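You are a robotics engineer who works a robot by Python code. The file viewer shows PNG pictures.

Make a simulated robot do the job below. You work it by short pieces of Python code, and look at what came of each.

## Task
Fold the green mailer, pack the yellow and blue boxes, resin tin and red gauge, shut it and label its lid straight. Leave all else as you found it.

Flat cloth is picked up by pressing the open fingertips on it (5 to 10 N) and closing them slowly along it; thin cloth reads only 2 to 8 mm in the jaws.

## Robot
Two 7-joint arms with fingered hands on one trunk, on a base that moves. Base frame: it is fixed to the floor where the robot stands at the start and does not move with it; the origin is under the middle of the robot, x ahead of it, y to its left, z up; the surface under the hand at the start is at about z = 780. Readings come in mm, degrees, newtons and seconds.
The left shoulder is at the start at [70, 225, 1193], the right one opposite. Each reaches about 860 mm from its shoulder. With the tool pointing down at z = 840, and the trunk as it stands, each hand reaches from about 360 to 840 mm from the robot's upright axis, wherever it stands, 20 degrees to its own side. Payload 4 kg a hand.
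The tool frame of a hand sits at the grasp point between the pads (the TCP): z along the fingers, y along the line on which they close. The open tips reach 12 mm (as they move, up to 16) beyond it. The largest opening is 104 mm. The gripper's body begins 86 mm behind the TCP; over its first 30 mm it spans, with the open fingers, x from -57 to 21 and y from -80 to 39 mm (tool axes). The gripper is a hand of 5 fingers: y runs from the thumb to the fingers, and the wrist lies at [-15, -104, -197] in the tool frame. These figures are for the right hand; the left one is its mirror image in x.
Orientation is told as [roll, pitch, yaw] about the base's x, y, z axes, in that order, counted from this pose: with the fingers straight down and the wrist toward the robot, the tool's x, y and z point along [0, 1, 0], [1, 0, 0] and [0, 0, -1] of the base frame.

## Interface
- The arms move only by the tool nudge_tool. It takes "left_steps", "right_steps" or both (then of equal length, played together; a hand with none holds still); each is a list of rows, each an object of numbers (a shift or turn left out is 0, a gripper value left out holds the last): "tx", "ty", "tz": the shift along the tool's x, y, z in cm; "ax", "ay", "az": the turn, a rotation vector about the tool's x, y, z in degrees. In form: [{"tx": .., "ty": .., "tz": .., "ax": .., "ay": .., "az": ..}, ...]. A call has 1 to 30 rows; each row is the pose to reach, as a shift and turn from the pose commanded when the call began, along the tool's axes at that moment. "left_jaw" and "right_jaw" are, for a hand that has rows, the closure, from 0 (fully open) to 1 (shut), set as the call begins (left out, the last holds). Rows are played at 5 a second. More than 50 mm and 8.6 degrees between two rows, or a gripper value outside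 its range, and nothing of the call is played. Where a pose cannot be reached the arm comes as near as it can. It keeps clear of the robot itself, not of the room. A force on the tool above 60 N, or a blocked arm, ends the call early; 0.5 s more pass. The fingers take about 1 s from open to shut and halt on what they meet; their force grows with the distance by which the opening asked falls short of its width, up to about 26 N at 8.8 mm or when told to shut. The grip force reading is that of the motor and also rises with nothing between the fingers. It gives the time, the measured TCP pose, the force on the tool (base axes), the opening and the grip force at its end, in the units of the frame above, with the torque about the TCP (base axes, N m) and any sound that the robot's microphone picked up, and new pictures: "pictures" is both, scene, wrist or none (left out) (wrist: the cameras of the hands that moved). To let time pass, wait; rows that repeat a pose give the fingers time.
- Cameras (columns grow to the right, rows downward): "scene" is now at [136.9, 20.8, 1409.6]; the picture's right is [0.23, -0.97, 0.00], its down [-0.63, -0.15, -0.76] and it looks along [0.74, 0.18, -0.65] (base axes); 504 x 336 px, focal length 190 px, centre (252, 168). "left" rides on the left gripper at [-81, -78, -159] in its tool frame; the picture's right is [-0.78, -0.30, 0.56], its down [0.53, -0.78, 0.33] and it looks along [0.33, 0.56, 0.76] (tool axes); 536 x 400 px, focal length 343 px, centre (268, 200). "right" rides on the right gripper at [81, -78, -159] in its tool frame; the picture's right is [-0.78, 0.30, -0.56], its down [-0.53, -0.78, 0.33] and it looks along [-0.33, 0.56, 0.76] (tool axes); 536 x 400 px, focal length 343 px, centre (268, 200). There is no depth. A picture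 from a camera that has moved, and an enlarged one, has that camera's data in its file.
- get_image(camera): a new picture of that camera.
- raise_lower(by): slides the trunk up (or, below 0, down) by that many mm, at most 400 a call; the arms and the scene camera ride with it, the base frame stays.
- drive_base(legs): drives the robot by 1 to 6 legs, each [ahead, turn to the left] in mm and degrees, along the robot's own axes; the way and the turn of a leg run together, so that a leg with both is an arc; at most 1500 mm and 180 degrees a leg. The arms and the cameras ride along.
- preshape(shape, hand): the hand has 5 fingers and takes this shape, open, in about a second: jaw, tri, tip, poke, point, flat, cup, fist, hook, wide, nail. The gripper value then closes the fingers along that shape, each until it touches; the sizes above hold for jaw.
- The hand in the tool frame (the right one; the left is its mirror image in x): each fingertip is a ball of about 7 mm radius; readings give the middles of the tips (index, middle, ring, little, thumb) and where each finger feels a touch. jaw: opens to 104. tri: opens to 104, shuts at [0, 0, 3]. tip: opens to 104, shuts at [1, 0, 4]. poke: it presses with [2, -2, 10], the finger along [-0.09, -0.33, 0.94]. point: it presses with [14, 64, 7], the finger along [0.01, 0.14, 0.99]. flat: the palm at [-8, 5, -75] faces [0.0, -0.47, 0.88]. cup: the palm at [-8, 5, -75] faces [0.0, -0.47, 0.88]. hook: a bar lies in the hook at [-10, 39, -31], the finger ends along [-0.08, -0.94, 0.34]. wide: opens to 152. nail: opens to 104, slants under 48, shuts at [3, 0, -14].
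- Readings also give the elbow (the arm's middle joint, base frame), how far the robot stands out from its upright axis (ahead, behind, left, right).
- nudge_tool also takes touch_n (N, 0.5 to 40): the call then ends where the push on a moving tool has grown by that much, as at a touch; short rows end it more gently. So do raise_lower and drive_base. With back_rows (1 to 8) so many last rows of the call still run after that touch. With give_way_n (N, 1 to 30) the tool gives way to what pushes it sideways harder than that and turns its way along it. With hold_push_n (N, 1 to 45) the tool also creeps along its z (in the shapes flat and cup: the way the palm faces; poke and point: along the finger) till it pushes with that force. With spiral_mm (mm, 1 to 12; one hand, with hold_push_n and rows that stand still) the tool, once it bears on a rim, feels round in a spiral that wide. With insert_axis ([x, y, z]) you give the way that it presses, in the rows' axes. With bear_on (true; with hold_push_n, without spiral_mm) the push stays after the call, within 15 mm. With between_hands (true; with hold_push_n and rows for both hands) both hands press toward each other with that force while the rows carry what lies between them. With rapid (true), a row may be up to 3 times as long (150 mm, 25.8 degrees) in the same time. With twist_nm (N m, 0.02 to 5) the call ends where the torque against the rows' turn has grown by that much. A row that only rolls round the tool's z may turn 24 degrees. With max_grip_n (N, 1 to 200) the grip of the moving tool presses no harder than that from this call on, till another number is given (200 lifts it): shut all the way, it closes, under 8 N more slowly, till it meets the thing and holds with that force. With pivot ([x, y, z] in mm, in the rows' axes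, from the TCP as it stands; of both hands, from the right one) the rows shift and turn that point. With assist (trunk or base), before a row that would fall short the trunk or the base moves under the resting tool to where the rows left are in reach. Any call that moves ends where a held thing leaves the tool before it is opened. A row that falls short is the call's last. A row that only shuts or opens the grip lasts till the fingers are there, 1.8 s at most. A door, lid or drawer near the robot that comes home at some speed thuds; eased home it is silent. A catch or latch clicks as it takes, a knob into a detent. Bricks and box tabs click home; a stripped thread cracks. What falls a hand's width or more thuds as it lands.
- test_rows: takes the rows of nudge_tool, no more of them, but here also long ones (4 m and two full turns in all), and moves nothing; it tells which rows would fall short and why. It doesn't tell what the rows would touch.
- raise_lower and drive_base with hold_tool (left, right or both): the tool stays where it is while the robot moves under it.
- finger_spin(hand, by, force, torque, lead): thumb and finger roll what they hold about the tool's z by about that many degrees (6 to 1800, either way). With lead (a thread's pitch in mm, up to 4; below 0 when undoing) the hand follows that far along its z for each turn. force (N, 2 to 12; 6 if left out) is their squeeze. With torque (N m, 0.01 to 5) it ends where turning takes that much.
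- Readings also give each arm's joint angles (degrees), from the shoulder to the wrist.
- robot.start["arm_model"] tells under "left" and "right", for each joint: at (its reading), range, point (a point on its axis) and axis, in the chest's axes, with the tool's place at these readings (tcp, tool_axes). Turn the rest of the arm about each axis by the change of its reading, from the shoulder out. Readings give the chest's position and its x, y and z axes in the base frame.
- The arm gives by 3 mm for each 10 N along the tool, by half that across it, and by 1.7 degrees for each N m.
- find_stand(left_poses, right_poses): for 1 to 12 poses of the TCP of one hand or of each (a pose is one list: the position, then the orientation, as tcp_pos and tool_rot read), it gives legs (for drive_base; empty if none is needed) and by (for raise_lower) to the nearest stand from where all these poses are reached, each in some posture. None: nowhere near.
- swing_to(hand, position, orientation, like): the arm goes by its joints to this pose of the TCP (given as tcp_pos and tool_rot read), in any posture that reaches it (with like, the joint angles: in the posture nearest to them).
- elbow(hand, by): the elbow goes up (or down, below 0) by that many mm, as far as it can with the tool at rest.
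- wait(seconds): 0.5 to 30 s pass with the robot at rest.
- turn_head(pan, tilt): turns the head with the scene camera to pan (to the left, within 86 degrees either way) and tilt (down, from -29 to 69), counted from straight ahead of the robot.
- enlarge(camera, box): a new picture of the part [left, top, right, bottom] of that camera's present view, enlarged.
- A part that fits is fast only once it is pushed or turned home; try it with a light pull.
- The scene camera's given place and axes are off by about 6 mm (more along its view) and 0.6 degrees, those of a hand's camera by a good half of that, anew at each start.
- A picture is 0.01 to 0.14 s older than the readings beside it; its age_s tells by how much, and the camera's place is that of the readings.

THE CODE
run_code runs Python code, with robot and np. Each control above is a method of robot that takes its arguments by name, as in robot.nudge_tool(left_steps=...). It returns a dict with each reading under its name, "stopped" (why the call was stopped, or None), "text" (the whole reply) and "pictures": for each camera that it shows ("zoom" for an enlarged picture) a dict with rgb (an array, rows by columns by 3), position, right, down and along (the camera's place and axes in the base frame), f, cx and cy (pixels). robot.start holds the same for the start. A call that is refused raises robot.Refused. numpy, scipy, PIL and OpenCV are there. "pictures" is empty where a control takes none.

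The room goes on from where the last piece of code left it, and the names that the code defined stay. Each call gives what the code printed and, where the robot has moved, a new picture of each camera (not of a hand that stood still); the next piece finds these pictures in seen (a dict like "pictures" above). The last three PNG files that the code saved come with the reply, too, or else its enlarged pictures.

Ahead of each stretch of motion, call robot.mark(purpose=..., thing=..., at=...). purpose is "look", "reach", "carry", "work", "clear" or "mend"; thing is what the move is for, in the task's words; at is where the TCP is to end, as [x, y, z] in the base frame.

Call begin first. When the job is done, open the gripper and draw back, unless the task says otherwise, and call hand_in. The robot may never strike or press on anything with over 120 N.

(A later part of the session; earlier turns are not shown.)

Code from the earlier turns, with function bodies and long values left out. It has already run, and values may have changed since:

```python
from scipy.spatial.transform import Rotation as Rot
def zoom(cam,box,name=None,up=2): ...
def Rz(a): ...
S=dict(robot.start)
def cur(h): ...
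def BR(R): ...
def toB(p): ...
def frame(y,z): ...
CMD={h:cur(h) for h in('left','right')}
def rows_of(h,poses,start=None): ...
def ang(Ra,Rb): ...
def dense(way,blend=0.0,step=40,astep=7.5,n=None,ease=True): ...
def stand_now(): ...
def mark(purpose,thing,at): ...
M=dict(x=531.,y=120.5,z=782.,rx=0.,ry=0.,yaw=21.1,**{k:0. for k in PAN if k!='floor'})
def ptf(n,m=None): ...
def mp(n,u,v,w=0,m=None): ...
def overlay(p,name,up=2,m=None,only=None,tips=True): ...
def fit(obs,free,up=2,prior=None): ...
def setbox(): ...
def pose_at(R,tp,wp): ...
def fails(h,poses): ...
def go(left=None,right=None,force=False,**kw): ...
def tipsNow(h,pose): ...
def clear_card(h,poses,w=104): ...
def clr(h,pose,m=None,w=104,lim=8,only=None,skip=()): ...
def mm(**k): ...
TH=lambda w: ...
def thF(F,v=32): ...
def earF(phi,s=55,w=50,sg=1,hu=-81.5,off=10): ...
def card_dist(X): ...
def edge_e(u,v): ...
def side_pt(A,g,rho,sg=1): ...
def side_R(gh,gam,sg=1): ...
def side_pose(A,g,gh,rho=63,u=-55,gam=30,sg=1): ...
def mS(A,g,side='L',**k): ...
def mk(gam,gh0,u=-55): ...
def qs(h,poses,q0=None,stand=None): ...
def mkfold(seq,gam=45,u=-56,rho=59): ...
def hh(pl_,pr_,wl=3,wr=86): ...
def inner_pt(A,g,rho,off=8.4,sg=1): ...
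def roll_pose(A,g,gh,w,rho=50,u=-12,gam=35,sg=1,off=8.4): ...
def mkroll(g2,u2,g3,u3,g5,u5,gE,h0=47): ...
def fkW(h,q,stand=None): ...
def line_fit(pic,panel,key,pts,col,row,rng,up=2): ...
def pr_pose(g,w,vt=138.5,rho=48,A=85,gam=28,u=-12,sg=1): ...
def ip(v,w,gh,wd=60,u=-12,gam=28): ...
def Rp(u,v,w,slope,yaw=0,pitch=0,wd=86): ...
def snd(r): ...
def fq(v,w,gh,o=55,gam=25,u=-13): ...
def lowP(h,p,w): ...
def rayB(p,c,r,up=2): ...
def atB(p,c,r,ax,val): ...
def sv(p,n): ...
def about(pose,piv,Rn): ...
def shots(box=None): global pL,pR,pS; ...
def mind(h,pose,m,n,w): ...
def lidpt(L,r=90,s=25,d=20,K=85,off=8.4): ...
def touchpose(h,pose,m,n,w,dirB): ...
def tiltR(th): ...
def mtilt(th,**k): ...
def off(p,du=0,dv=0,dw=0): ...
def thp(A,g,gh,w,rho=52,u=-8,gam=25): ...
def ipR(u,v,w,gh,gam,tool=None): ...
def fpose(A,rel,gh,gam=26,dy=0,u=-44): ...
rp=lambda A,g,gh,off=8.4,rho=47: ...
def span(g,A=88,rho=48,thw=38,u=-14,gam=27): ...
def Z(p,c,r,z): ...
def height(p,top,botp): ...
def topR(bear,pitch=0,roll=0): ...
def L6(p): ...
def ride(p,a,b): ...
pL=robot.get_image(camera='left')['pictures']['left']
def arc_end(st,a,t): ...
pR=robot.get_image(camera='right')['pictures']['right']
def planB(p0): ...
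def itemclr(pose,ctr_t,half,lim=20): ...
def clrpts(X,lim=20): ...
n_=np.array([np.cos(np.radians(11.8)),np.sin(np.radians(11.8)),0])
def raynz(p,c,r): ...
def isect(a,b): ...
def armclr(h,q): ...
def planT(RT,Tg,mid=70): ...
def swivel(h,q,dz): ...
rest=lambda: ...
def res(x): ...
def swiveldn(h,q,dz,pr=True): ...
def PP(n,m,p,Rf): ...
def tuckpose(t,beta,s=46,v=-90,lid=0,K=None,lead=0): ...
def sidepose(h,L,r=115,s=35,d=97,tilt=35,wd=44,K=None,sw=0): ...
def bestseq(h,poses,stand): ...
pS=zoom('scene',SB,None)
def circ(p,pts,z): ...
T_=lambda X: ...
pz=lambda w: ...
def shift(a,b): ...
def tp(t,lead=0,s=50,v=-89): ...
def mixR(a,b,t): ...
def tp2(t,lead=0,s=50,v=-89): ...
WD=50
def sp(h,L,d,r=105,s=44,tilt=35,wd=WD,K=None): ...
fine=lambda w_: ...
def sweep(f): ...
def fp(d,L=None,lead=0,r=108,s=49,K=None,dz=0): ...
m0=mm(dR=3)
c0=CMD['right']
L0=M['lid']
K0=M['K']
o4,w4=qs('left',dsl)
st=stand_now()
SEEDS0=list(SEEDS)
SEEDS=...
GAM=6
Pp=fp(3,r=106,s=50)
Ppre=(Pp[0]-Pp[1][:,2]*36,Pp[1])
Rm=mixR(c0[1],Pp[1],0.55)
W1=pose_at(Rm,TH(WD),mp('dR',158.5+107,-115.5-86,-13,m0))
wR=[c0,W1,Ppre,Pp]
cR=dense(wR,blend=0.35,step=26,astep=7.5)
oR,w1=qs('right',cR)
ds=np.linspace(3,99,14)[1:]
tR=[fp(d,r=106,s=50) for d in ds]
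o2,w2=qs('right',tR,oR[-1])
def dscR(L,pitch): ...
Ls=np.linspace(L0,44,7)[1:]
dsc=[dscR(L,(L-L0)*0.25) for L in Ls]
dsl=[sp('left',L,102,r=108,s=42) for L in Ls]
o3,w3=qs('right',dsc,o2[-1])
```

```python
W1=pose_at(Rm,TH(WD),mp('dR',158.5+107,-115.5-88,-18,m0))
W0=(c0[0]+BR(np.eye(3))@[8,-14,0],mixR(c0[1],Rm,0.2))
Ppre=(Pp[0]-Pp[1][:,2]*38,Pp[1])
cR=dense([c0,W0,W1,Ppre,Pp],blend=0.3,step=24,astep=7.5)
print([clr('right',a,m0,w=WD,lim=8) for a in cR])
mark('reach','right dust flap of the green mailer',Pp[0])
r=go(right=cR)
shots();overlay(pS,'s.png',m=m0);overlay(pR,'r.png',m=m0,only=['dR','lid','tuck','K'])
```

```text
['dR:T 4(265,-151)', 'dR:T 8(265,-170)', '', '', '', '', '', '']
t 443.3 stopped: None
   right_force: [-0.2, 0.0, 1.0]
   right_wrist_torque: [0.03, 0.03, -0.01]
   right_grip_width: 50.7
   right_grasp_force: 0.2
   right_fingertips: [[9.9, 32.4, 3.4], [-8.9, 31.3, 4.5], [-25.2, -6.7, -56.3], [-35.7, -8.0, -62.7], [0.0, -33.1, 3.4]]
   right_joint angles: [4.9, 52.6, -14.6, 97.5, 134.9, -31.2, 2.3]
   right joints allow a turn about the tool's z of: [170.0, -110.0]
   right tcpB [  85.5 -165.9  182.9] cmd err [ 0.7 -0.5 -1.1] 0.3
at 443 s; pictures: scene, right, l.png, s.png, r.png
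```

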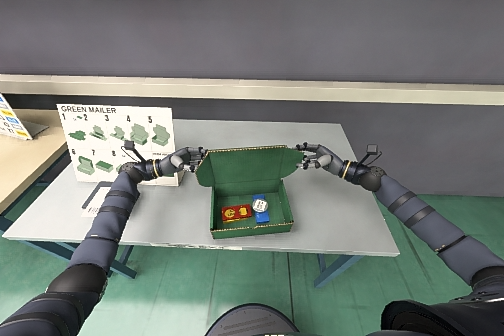

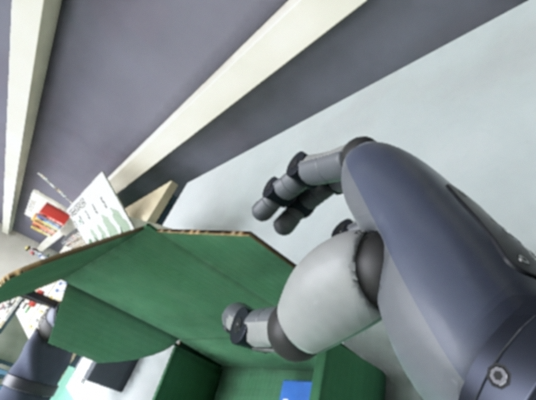

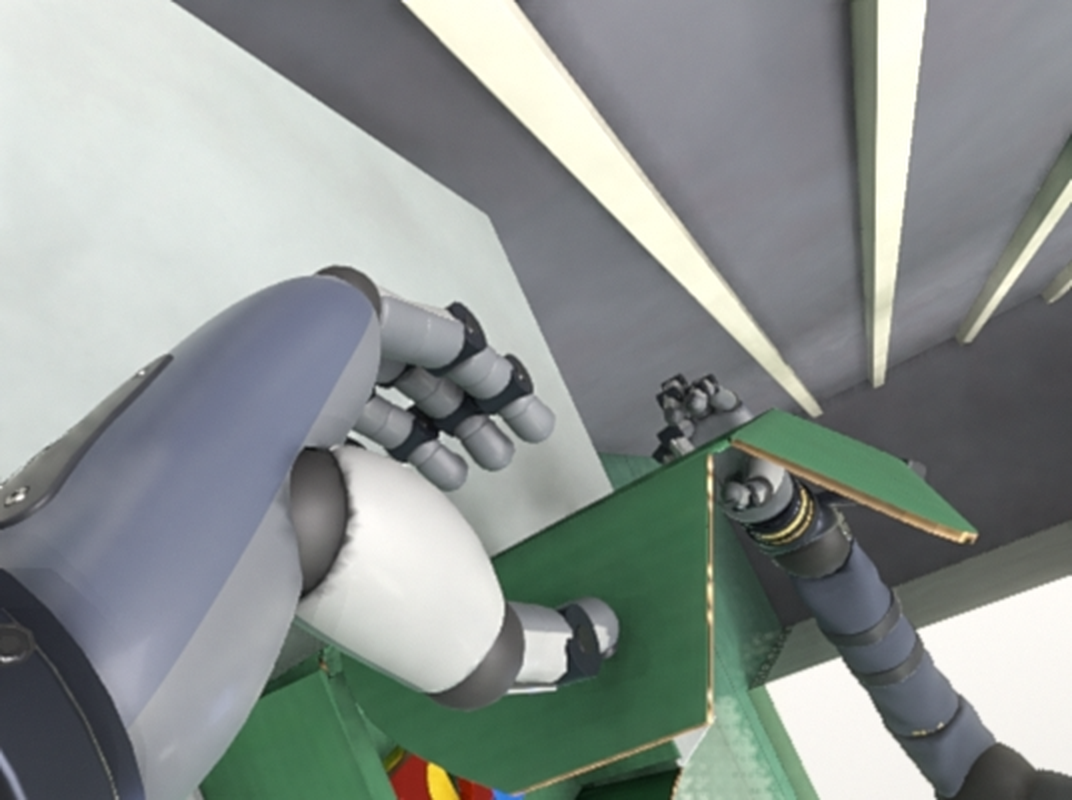

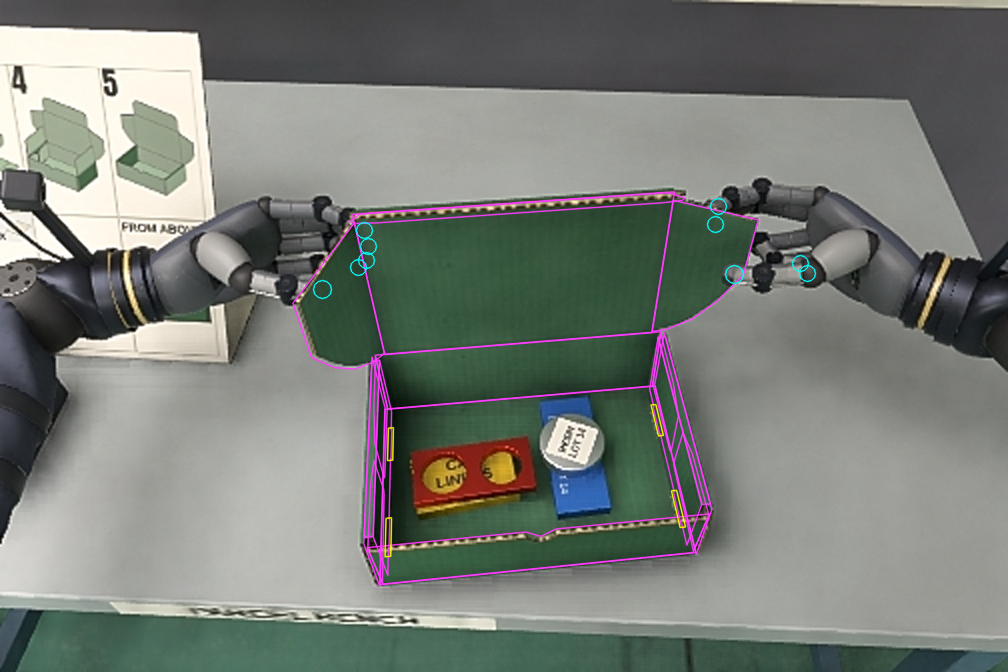

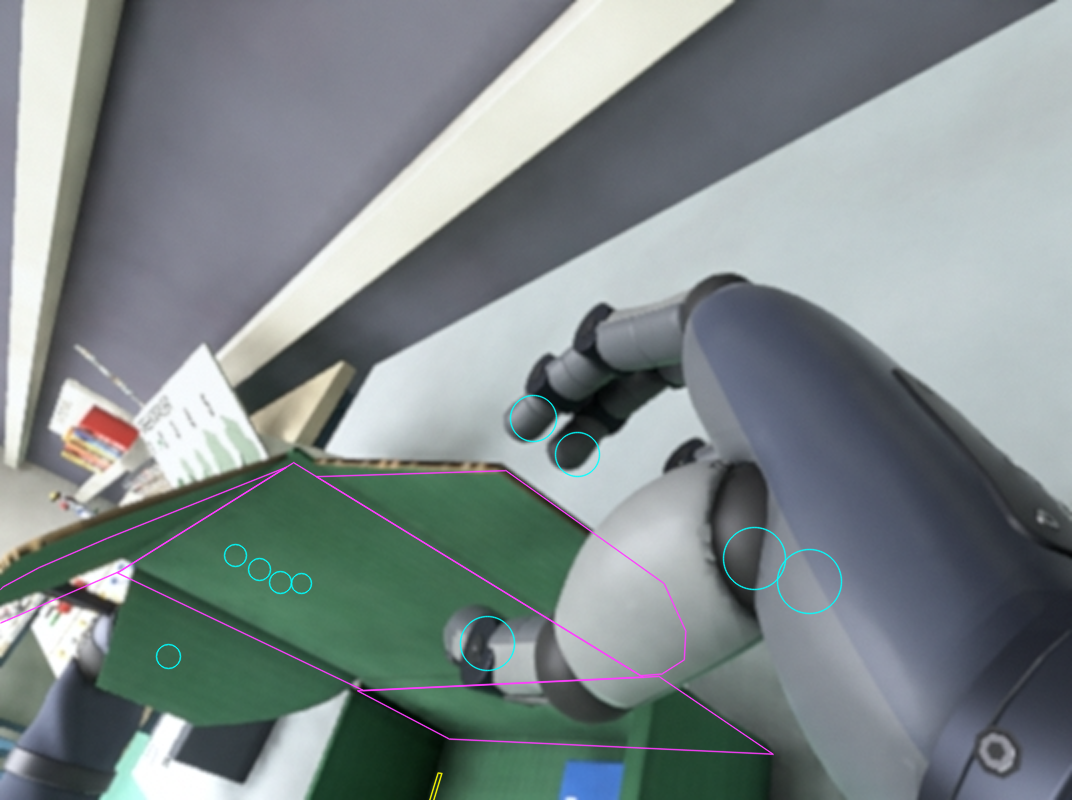

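```python
r=go(right=[CMD['right']]*2,rj=1.0,max_grip_n=16)
ds=np.linspace(3,101,15)[1:]
tR=[fp(d,r=106,s=50,lead=min((d-3)*0.15,5,(101-d)*0.2),dz=-1.5) for d in ds]
cl=CMD['left'];a0=sp('left',L0,51,r=108,s=35,tilt=29);dp=cl[0]-a0[0];dRr=cl[1]@a0[1].T
def Lsw(f):
    p=sp('left',L0,51+51*f,r=108,s=35+7*f,tilt=29+6*f)
    return p[0]+dp*(1-f),mixR(dRr,np.eye(3),f)@p[1]
fl=np.clip((ds-45)/56,0,1);tL=[Lsw(f) for f in fl]
print(dp.round(1),fl.round(2))
mark('work','dust flaps of the green mailer',tR[-1][0])
if S['right_grip_width']<6:
    r=go(left=tL[:8],right=tR[:8])
shots();overlay(pS,'s.png',m=mm(dR=ds[7],dL=51+51*fl[7]))
```

```text
t 445.8 stopped: None
   right_force: [0.1, -0.2, 0.6]
   right_mean force: [0.25, -0.04, 0.09]
   right_wrist_torque: [-0.04, -0.02, -0.04]
   right_grip_width: 0.6
   right_grasp_force: 16.3
   right_fingertips: [[7.5, 4.9, 2.2], [-8.2, 5.2, 5.0], [-25.1, -6.8, -57.9], [-36.5, -8.1, -64.2], [0.4, -7.8, 2.1]]
   right_touch: [[7.7, 1.3, 3.1], [-9.1, 0.5, 4.6], -, -, [-0.2, -3.3, 1.8]]
   right_joint angles: [4.9, 52.6, -14.6, 97.5, 134.9, -31.2, 2.3]
   right joints allow a turn about the tool's z of: [170.0, -110.0]
   right tcpB [  85.8 -165.8  182.9] cmd err [ 1.1 -0.4 -1.1] 0.3
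[ 1.3  3.9 -2.6] [0.  0.  0.  0.  0.  0.  0.1 0.2 0.4 0.5 0.6 0.8 0.9 1. ]
t 448.0 stopped: None
   left_force: [-0.2, 1.5, -0.1]
   left_wrist_torque: [-0.01, -0.03, -0.08]
   left_grip_width: 49.6
   left_grasp_force: 0.1
   left_fingertips: [[-5.7, 31.3, 4.2], [11.2, 31.9, 4.1], [27.1, 31.0, -0.2], [41.6, 35.2, -12.5], [-0.2, -33.0, 3.3]]
   left_touch: [-, -, -, -, [-3.2, -37.1, 12.3]]
   left_joint angles: [35.1, 17.4, -19.5, 63.9, 113.4, -76.0, 7.7]
   right_force: [0.0, -0.4, 0.6]
   right_wrist_torque: [0.0, 0.0, 0.06]
   right_grip_width: 0.0
   right_grasp_force: 16.0
   right_fingertips: [[9.0, 5.9, 3.1], [-7.7, 5.5, 4.9], [-25.0, -5.3, -65.0], [-37.0, -6.0, -70.4], [0.8, -6.6, 2.6]]
   right_touch: [[8.8, 1.6, 2.7], [-8.1, 1.1, 2.5], -, -, [0.5, -1.9, 4.3]]
   right_joint angles: [-3.3, 37.3, -35.7, 130.3, 129.5, 66.7, -19.7]
   left joints allow a turn about the tool's z of: [50.0, -110.0]
   right joints allow a turn about the tool's z of: [40.0, -200.0]
   left tcpB [ 88.5 127.  184.9] cmd err [-0.3 -0.3  0.9] 0.4
   right tcpB [  45.6 -140.   182.9] cmd err [ 1.1  1.3 -0.4] 0.3
at 448 s; pictures: scene, right, left, r.png, l.png, s.png
```

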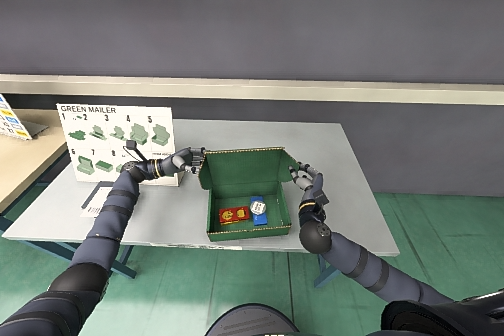

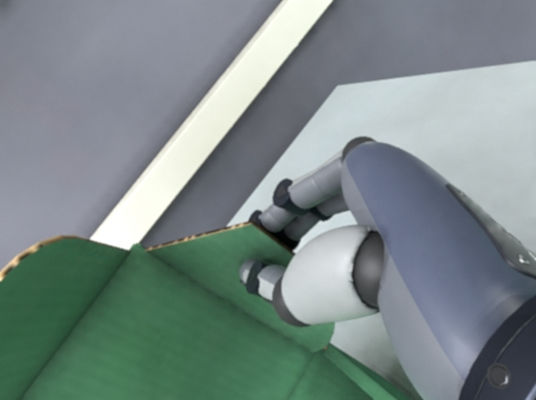

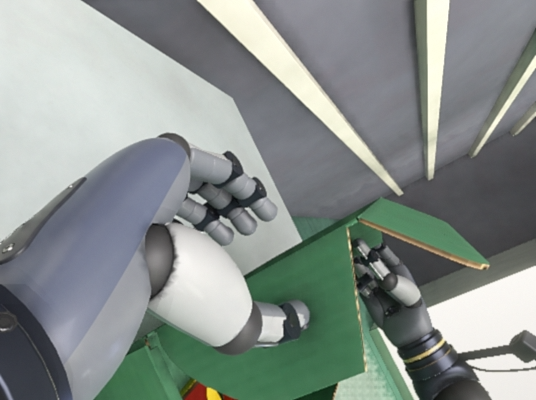

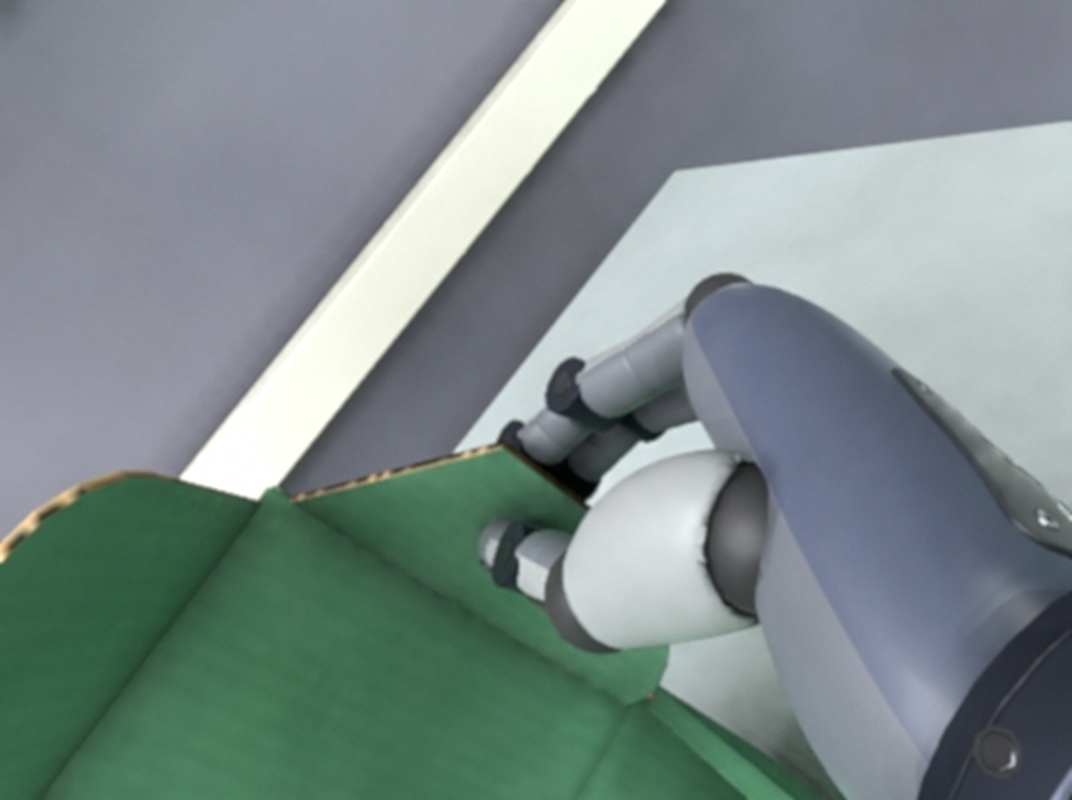

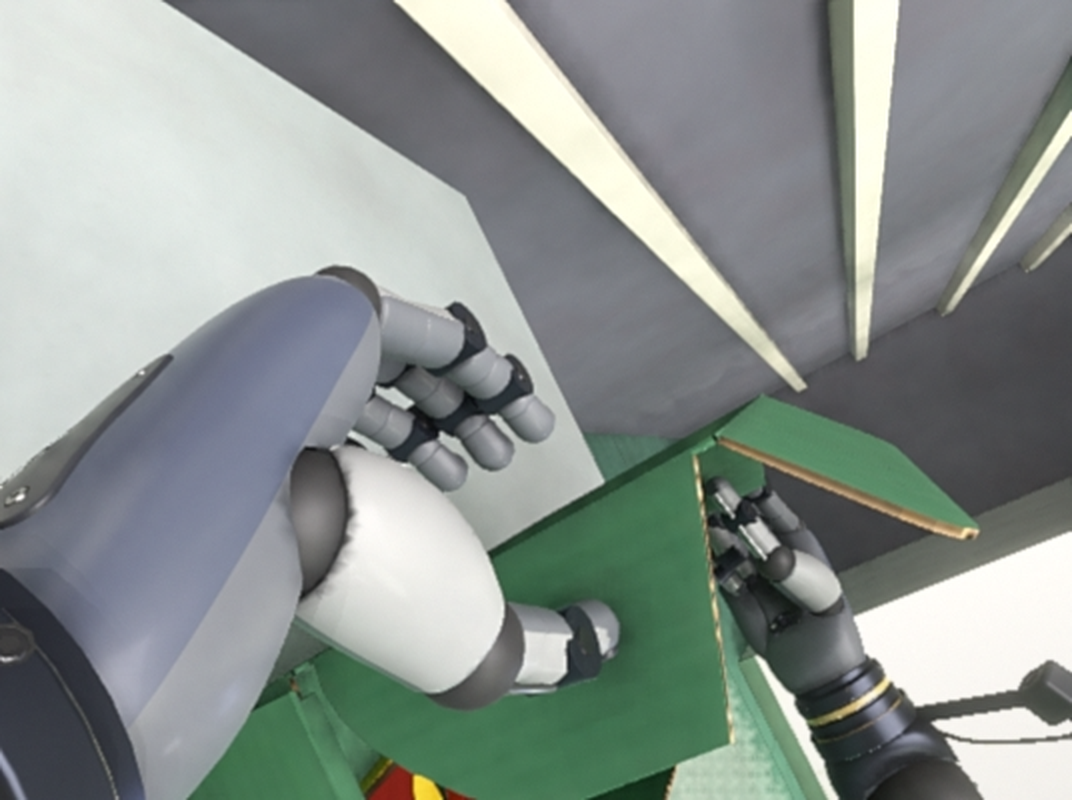

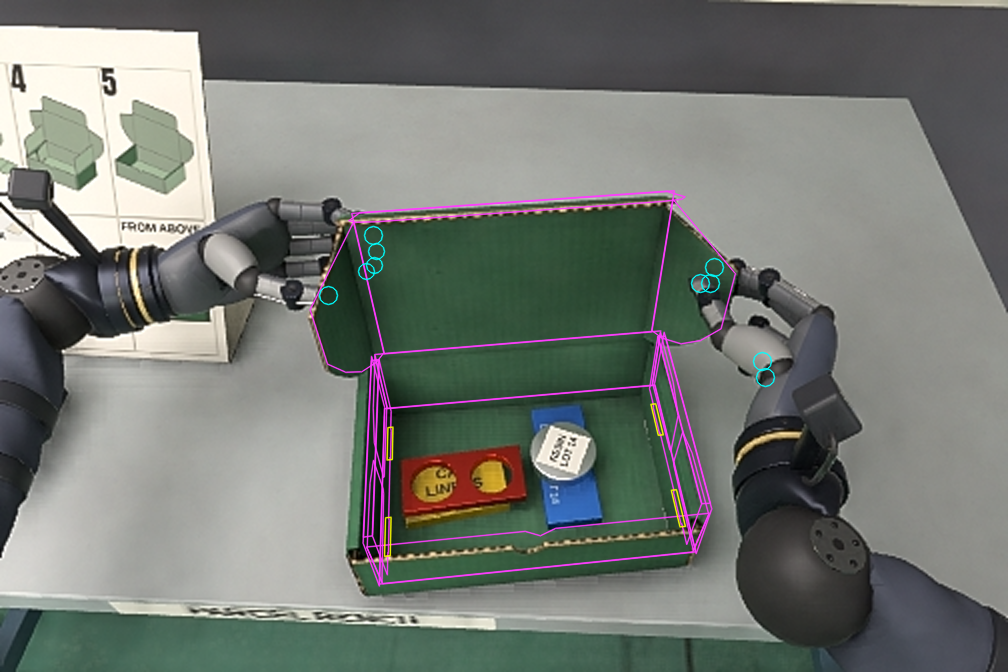

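```python
M.update(dR=58,dL=63)
fit([(pS,'F',(-158.5,123.5,0),347,557),(pS,'F',(-158.5,-123.5,0),703,528),(pS,'floor',(-81.5,123.5,-1.4),364,596),(pS,'floor',(-81.5,-123.5,-1.4),690,567),
     (pS,'dL',(287.5,183,0),310,315),(pS,'dR',(287.5,-183,0),735,267),(pS,'K',(158.5,-123.5,0),662,343),(pS,'floor',(81.5,-118,1.4),641,393),(pS,'floor',(81.5,118,1.4),377,413),
     (pR,'dR',(287.5,-183,0),503,446),(pR,'lid',(318,-115.5,0),274,488),(pR,'dR',(310,-115.5,0),294,499),(pR,'K',(158.5,-123.5,0),652,697),
     (pL,'dL',(287.5,183,0),731,741),(pL,'dL',(310,115.5,0),697,458),(pL,'lid',(318,-115.5,-1.4),765,396),(pL,'K',(158.5,123.5,0),294,682)],['x','y','yaw','K','lid','dL','dR','F','rx','ry'],prior={'K':0.2,'F':0.3,'rx':0.5,'ry':0.5})
setbox()
overlay(pS,'s.png')
for h,n in(('left','dL'),('right','dR')):
    R_,t_=ptf(n);P,R=cur(h);print(h,[((P+R@np.array(S[h+'_fingertips'][k])-t_)@R_).round(1) for k in(0,1,4)],tipsNow(h,cur(h)).round()[[0,1,4]])
print('corner to edge',[round(mp('floor',-81.5,v)@n_-423) for v in(123,-123)])
ze=zoom('scene',[190,225,310,265],'z1.png')
```

```text
{'x': 508.6, 'y': 139.6, 'yaw': 19.8, 'K': 86.2, 'lid': 0.5, 'dL': 71.7, 'dR': 48.3, 'F': 87.6, 'rx': 0.1, 'ry': -0.3} res mm [3.5 3.  4.6 5.6 1.9 3.8 6.2 2.  7.2 0.4 1.1 2.1 1.  3.7 2.  1.6 2. ]
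left [array([270.3,  83.2,   3.1]), array([253.4,  82.8,   3.1]), array([265.3, 146.7,  -7.2])] [[122. 102. 189.]
 [121. 102. 172.]
 [ 64. 132. 187.]]
right [array([ 270.1, -160.3,   -7.3]), array([ 253.3, -159.8,   -7.3]), array([ 261.7, -158.3,    4.9])] [[  63. -151.  191.]
 [  63. -151.  175.]
 [  56. -141.  183.]]
corner to edge [6, 40]
at 448 s; pictures: s.png, z1.png
```

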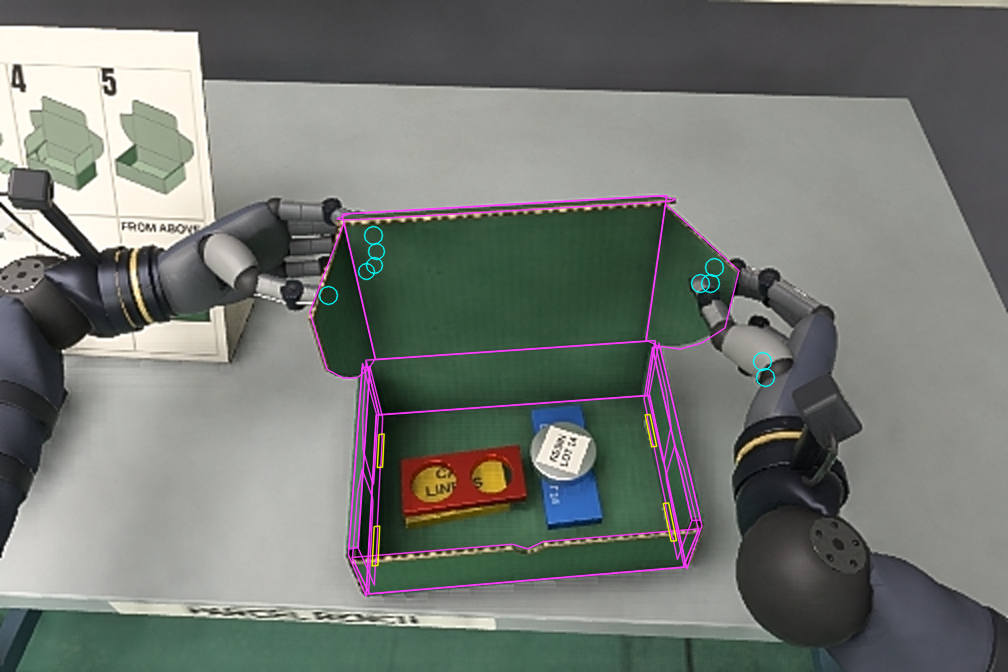

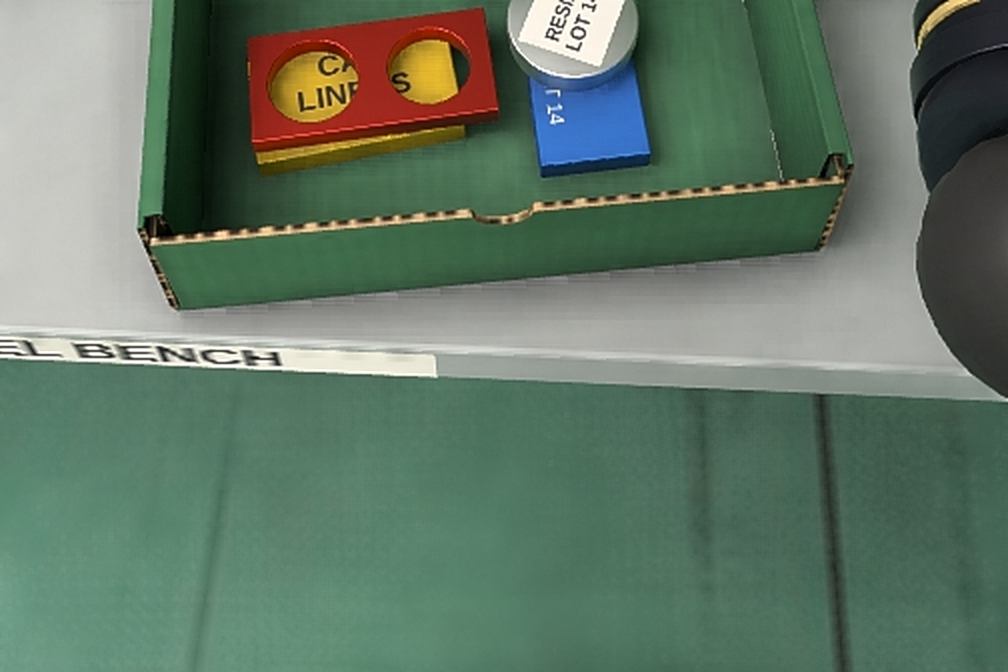

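```python
L0=M['lid'];K0=M['K']
cr=CMD['right'];cl=CMD['left']
b0=fp(48.3,r=104,s=47,lead=15);a0=sp('left',L0,71.7,r=107,s=31,tilt=31)
dpr=cr[0]-b0[0];dRr=cr[1]@b0[1].T;dpl=cl[0]-a0[0];dRl=cl[1]@a0[1].T
print(dpr.round(1),round(ang(cr[1],b0[1]),1),dpl.round(1),round(ang(cl[1],a0[1]),1))
def Rs(f):
    p=fp(48.3+(101-48.3)*f,r=104,s=47,lead=15-9*f);return p[0]+dpr*[1-f,1-f,1],mixR(dRr,np.eye(3),f)@p[1]
def Ls_(f):
    p=sp('left',L0,71.7+(102-71.7)*f,r=107,s=31+4*f,tilt=31+14*f);return p[0]+dpl*[1-f,1-f,1],mixR(dRl,np.eye(3),f)@p[1]
fs=np.linspace(0,1,8)[1:];tR=[Rs(f) for f in fs];tL=[Ls_(f**1.2) for f in fs]
print(clr('left',tL[-1],mm(dL=102,dR=101),w=WD,lim=10),clear_card('left',tL,WD),qs('right',tR)[0][-1].round(),qs('left',tL)[0][-1].round())
r=go(left=tL,right=tR)
shots();overlay(pS,'s.png',m=mm(dR=101,dL=102))
```

```text
[ 0.1 -2.  -0.9] 2.0 [ 1.3  2.6 -1.6] 4.1
lid:M -0(252,69) dL:T 0(263,150) [80, 80, 79, 74, 67, 58, 49] [  9.  -2. -42. 105.  96. 105. -29.] [ 48.  10. -25.  42. 115. -94.  -1.]
t 449.9 stopped: None
   left_force: [-0.5, 3.5, -0.6]
   left_wrist_torque: [-0.01, -0.05, -0.08]
   left_grip_width: 51.4
   left_grasp_force: 0.1
   left_fingertips: [[-5.7, 31.3, 4.2], [11.2, 31.9, 4.1], [27.1, 31.0, -0.2], [41.6, 35.2, -12.5], [0.1, -35.1, 3.0]]
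   left_touch: [-, -, -, -, [0.1, -30.3, 6.1]]
   left_joint angles: [47.3, 10.4, -24.9, 43.0, 114.8, -94.6, -1.0]
   right_force: [0.0, -1.5, 3.5]
   right_wrist_torque: [-0.06, -0.07, 0.01]
   right_grip_width: 0.0
   right_grasp_force: 16.5
   right_fingertips: [[8.8, 7.3, 4.2], [-10.9, 4.7, 3.9], [-25.0, -5.3, -65.0], [-37.0, -6.0, -70.4], [0.2, -7.1, 1.8]]
   right_touch: [[9.0, 1.0, 3.0], [-11.0, 1.3, 2.2], -, -, [-0.1, -1.6, 2.8]]
   right_joint angles: [10.2, -1.0, -43.6, 105.3, 96.7, 106.5, -28.3]
   left joints allow a turn about the tool's z of: [30.0, -90.0]
   right joints allow a turn about the tool's z of: [20.0, -170.0]
   left tcpB [ 80.7  96.3 187.6] cmd err [0.9 1.2 2.9] 0.3
   right tcpB [  46.  -106.6  184.5] cmd err [0.4 0.2 0.6] 0.4
at 450 s; pictures: scene, right, left, r.png, l.png, s.png
```

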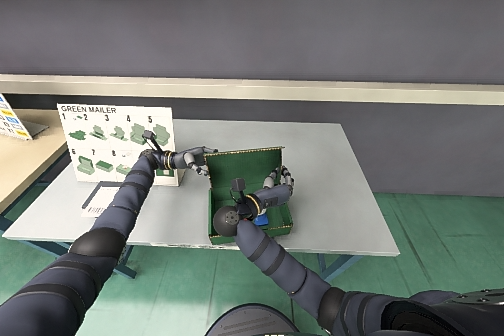

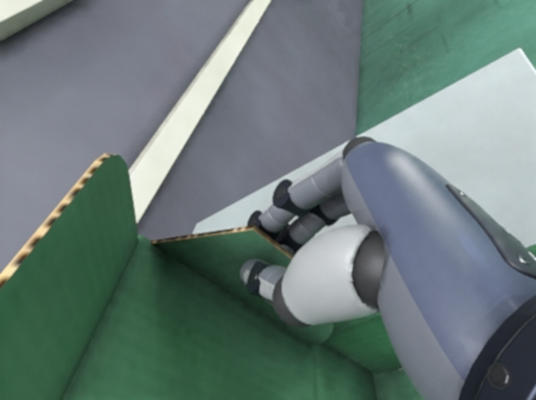

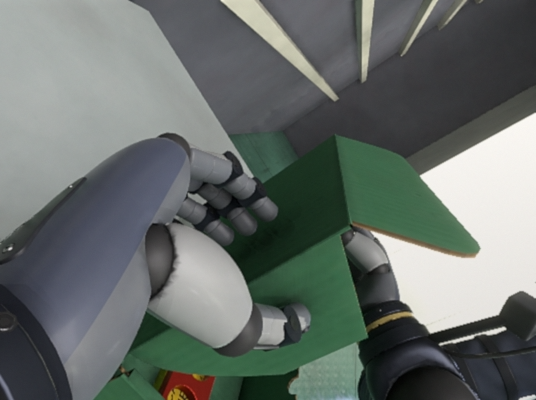

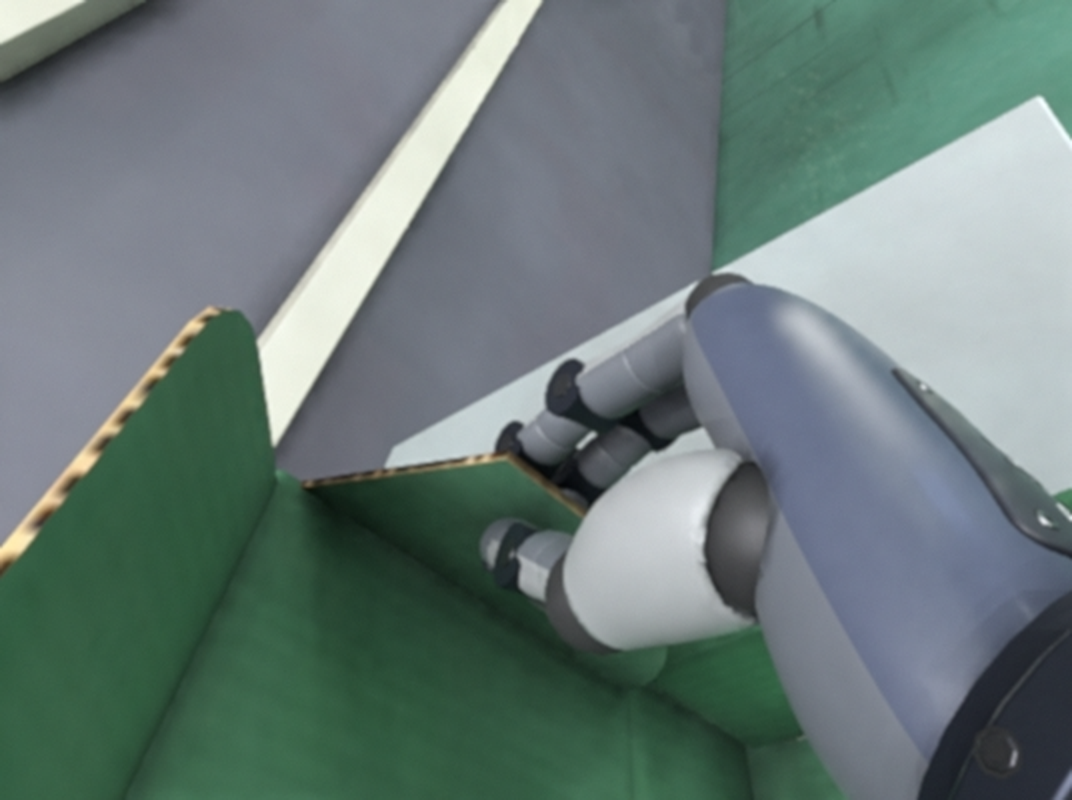

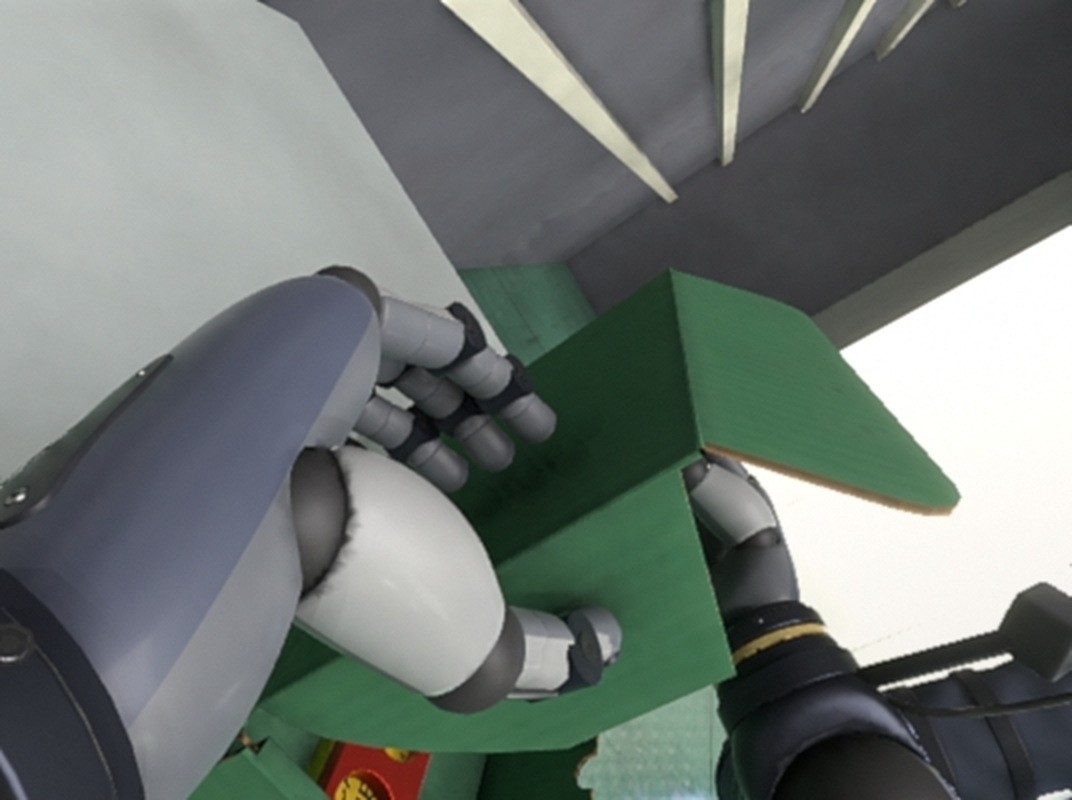

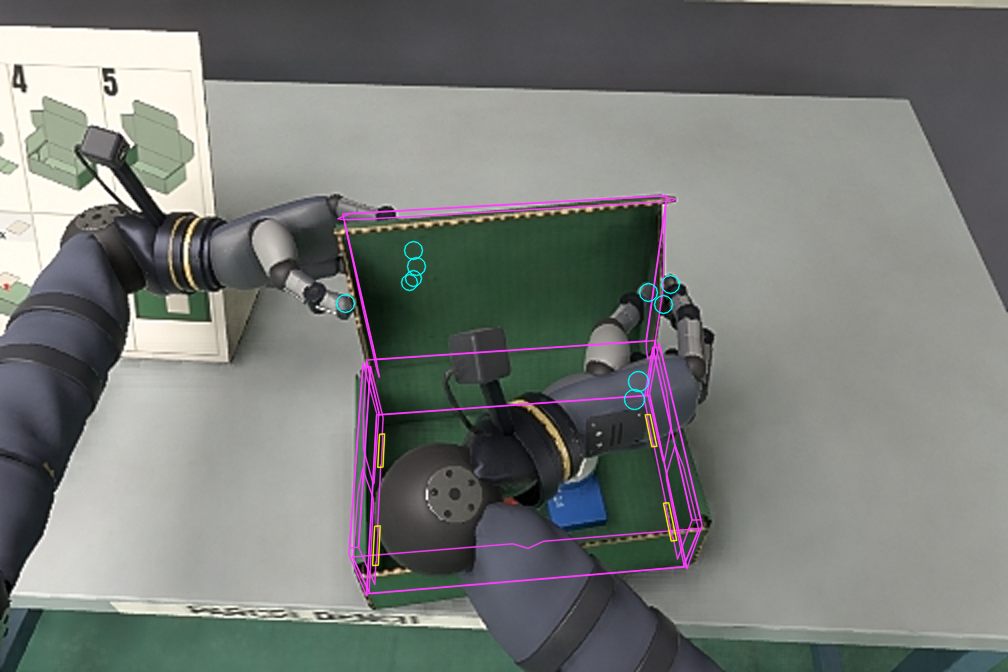

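```python
M.update(dR=100,dL=98)
ze=zoom('scene',[195,140,305,250],'z1.png')
fit([(pS,'F',(-158.5,123.5,0),355,576),(pS,'F',(-158.5,-123.5,0),711,524),(pS,'floor',(-81.5,123.5,-1.4),373,609),(pS,'floor',(-81.5,-123.5,-1.4),697,564),
     (pS,'lid',(318,-115.5,0),664,199),
     (pR,'dR',(287.5,-183,0),509,455),(pR,'lid',(318,-115.5,1.4),282,473),(pR,'dR',(310,-115.5,0),305,485),(pR,'floor',(81.5,-118,1.4),748,745),
     (pL,'dL',(287.5,183,0),735,677),(pL,'dL',(310,115.5,0),684,467),(pL,'lid',(318,-115.5,-1.4),672,269),(pL,'lid',(318,115.5,0),700,453),(pL,'K',(158.5,123.5,0),246,740)],['x','y','yaw','K','lid','dL','dR','F','rx','ry'],prior={'K':0.2,'F':0.3,'rx':0.3,'ry':0.3})
setbox()
overlay(ze,'s.png');overlay(pL,'l.png')
for h,n in(('left','dL'),('right','dR')):
    R_,t_=ptf(n);P,R=cur(h);print(h,[((P+R@np.array(S[h+'_fingertips'][k])-t_)@R_).round(1) for k in(0,1,4)],tipsNow(h,cur(h)).round()[[0,1,4]])
R_,t_=ptf('lid');P,R=cur('left');print([((P+R@np.array(t)-t_)@R_).round(1) for t in S['left_fingertips']])
print('corner to edge',[round(mp('floor',-81.5,v)@n_-423) for v in(123,-123)])
```

```text
{'x': 505.4, 'y': 134.8, 'yaw': 22.5, 'K': 86.8, 'lid': -0.2, 'dL': 101.0, 'dR': 103.0, 'F': 86.7, 'rx': 0.0, 'ry': -0.5} res mm [5.8 3.2 5.1 4.4 2.7 0.7 1.4 0.2 3.6 1.7 3.2 0.6 1.2 3.6]
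left [array([272.7, 107.5,  48.2]), array([255.8, 107.1,  48.5]), array([267.2, 140.8,  -9.3])] [[108.  70. 192.]
 [108.  69. 175.]
 [ 64. 120. 189.]]
right [array([ 270.1, -157.3,   -8. ]), array([ 250.6, -159.2,   -5.1]), array([ 261.9, -158.9,    6.7])] [[  48. -114.  193.]
 [  46. -111.  173.]
 [  50.  -99.  184.]]
[array([272.7,  69.7, -17. ]), array([255.8,  69.4, -17.5]), array([239.9,  73.1, -20.1]), array([225.5,  78.3, -32. ]), array([267.2, 119.8,  26.6])]
corner to edge [-4, 42]
at 450 s; pictures: z1.png, s.png, l.png
```

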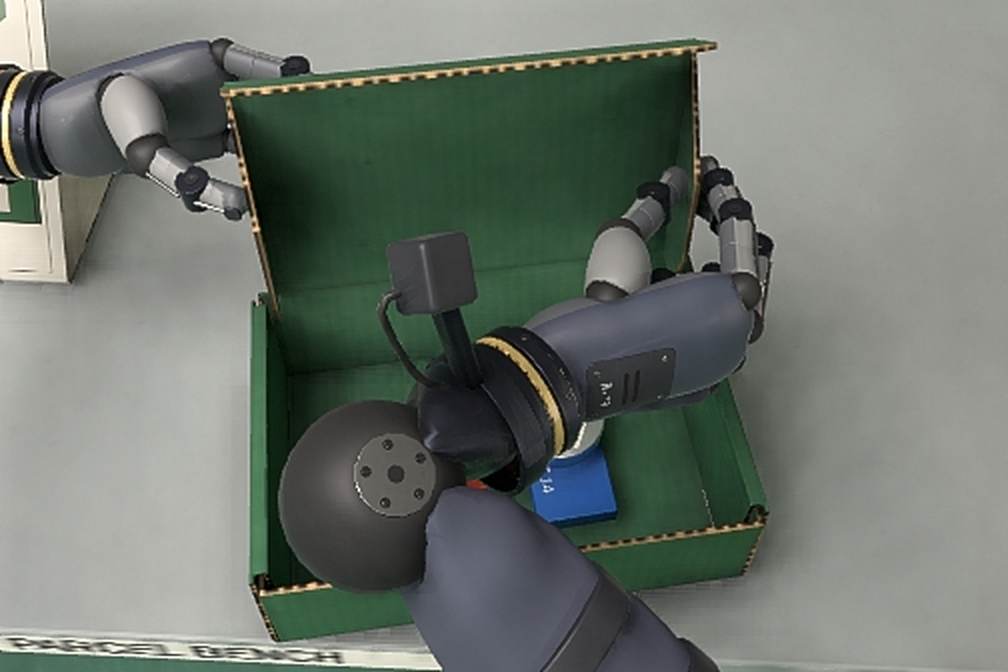

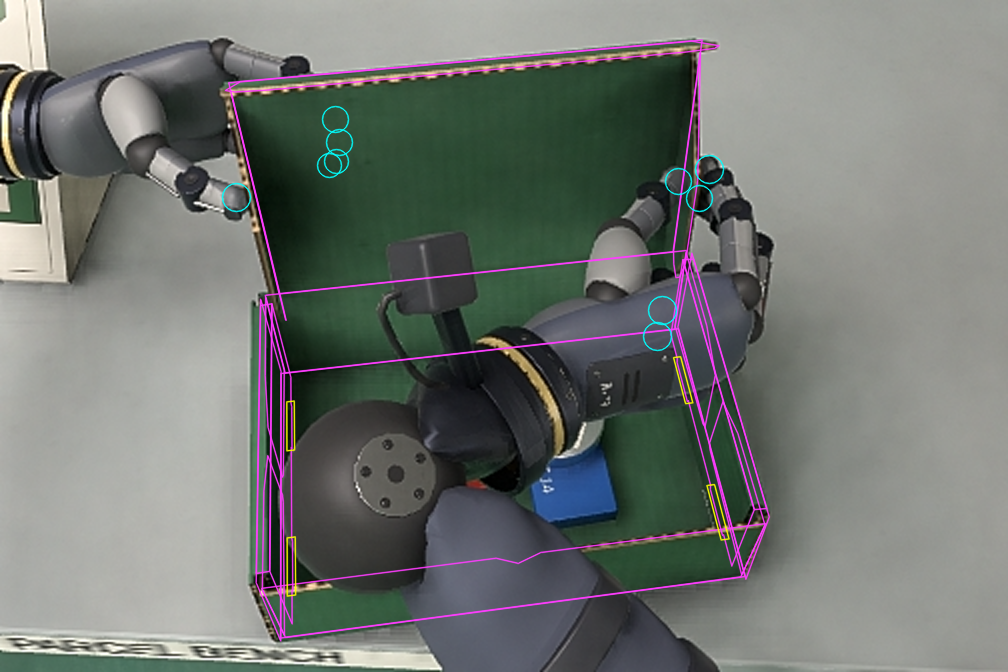

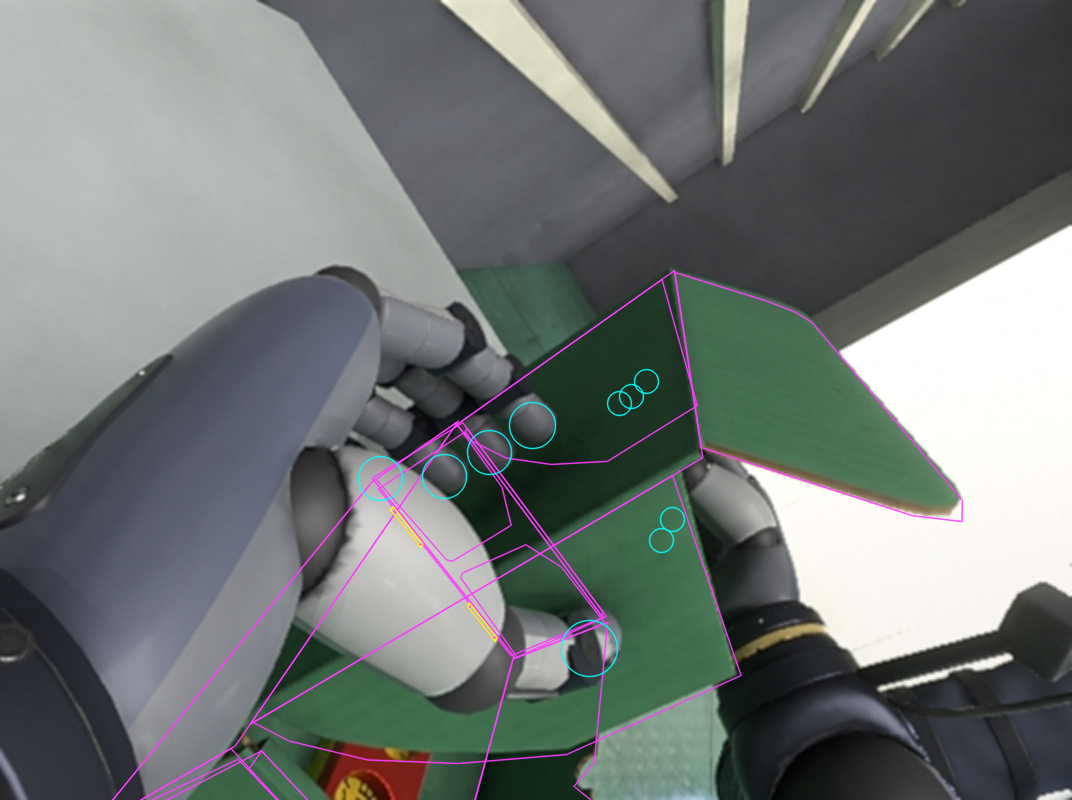

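```python
hinge=mp('K',158.5,0);vax=Rz(M['yaw'])[:,1];uax=Rz(M['yaw'])[:,0]
cr=CMD['right'];cl=CMD['left']
def rotv(a): return Rot.from_rotvec(vax*np.radians(a)).as_matrix()
def DR(th):
    p=hinge+rotv(-th)@(cr[0]-hinge)+uax*th*0.1+[0,0,-min(th,10)*0.3]
    return p,rotv(th*0.25)@Rz(min(th,20)*0.4)@cr[1]
def DL(th):
    return hinge+rotv(-th)@(cl[0]-hinge)+uax*th*0.1+[0,0,-min(th,10)*0.2],rotv(-th)@cl[1]
ths=np.array([4,10,16,22,28,34,39,43]);dr=[DR(t) for t in ths];dl=[DL(t) for t in ths]
for t,a,b in zip(ths,dr,dl):
    m=mm(lid=M['lid']+t);print(t,toB(a[0]).round(),clr('right',a,m,w=3,lim=10,skip=('dR',)),'|',toB(b[0]).round(),clr('left',b,m,w=WD,lim=10))
print(fails('right',dr),fails('left',dl),qs('right',dr)[0][-1].round(),qs('left',dl)[0][-1].round())
mark('work','lid of the green mailer',dr[-1][0])
r=go(left=dl[:4],right=dr[:4],max_grip_n=13)
shots();ze=zoom('scene',[195,140,305,250],None);overlay(ze,'s.png',m=mm(lid=M['lid']+22))
```

```text
4 [  38. -106.  180.]  | [ 82.  95. 184.] lid:M 9(252,68) dL:T -2(263,139)
10 [  29. -106.  172.]  | [ 71.  95. 182.] lid:M 9(251,68) dL:T -2(262,138)
16 [  20. -106.  166.]  | [ 61.  95. 180.] lid:M 10(250,68) dL:T -2(262,138)
22 [  11. -106.  158.]  | [ 51.  95. 176.] lid:T1 10(261,130) dL:T -3(261,138)
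28 [   4. -106.  150.]  | [ 42.  95. 172.] lid:T1 10(261,130) dL:T -3(261,137)
34 [  -3. -106.  141.]  | [ 33.  95. 167.] lid:T1 10(260,130) dL:T -3(260,137)
39 [  -8. -106.  132.]  | [ 25.  95. 162.] lid:T1 10(260,130) dL:T -3(260,137)
43 [ -11. -106.  126.] sR:L 6(-40,-220) iR:L 6(-40,-198) | [ 20.  95. 157.] lid:T1 9(260,130) dL:T -3(260,137)
None None [ -1.   5. -47. 114. 102. 105. -32.] [ 32.  17. -22.  76. 108. -86. -28.]
t 451.2 stopped: None
   left_force: [-2.2, 2.3, 0.8]
   left_wrist_torque: [0.02, 0.02, -0.06]
   left_grip_width: 49.9
   left_grasp_force: 0.1
   left_fingertips: [[-5.7, 31.3, 4.2], [11.2, 31.9, 4.1], [27.1, 31.0, -0.2], [41.6, 35.2, -12.5], [-0.5, -33.0, 3.7]]
   left_touch: [-, -, -, -, [-0.4, -27.0, 6.7]]
   left_joint angles: [39.4, 15.1, -24.5, 62.1, 112.9, -89.7, -13.8]
   right_force: [-0.8, -1.6, 5.4]
   right_wrist_torque: [-0.03, -0.15, 0.02]
   right_grip_width: 1.7
   right_grasp_force: 12.9
   right_fingertips: [[8.4, 5.8, 3.9], [-12.4, 4.6, 4.5], [-25.0, -5.3, -65.0], [-37.0, -6.0, -70.4], [2.3, -7.3, 1.8]]
   right_touch: [[9.5, 2.0, 2.8], [-11.0, 0.1, 4.2], -, -, [0.2, -1.6, 1.7]]
   right_joint angles: [2.5, 4.0, -46.4, 114.2, 100.1, 103.3, -31.3]
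   left joints allow a turn about the tool's z of: [40.0, -140.0]
   right joints allow a turn about the tool's z of: [40.0, -180.0]
   left tcpB [ 50.2  95.6 177.3] cmd err [-1.   1.   0.9] 0.4
   right tcpB [  11.7 -104.5  160.7] cmd err [0.6 1.  2.4] 0.6
at 451 s; pictures: scene, right, left, r.png, l.png, s.png
```

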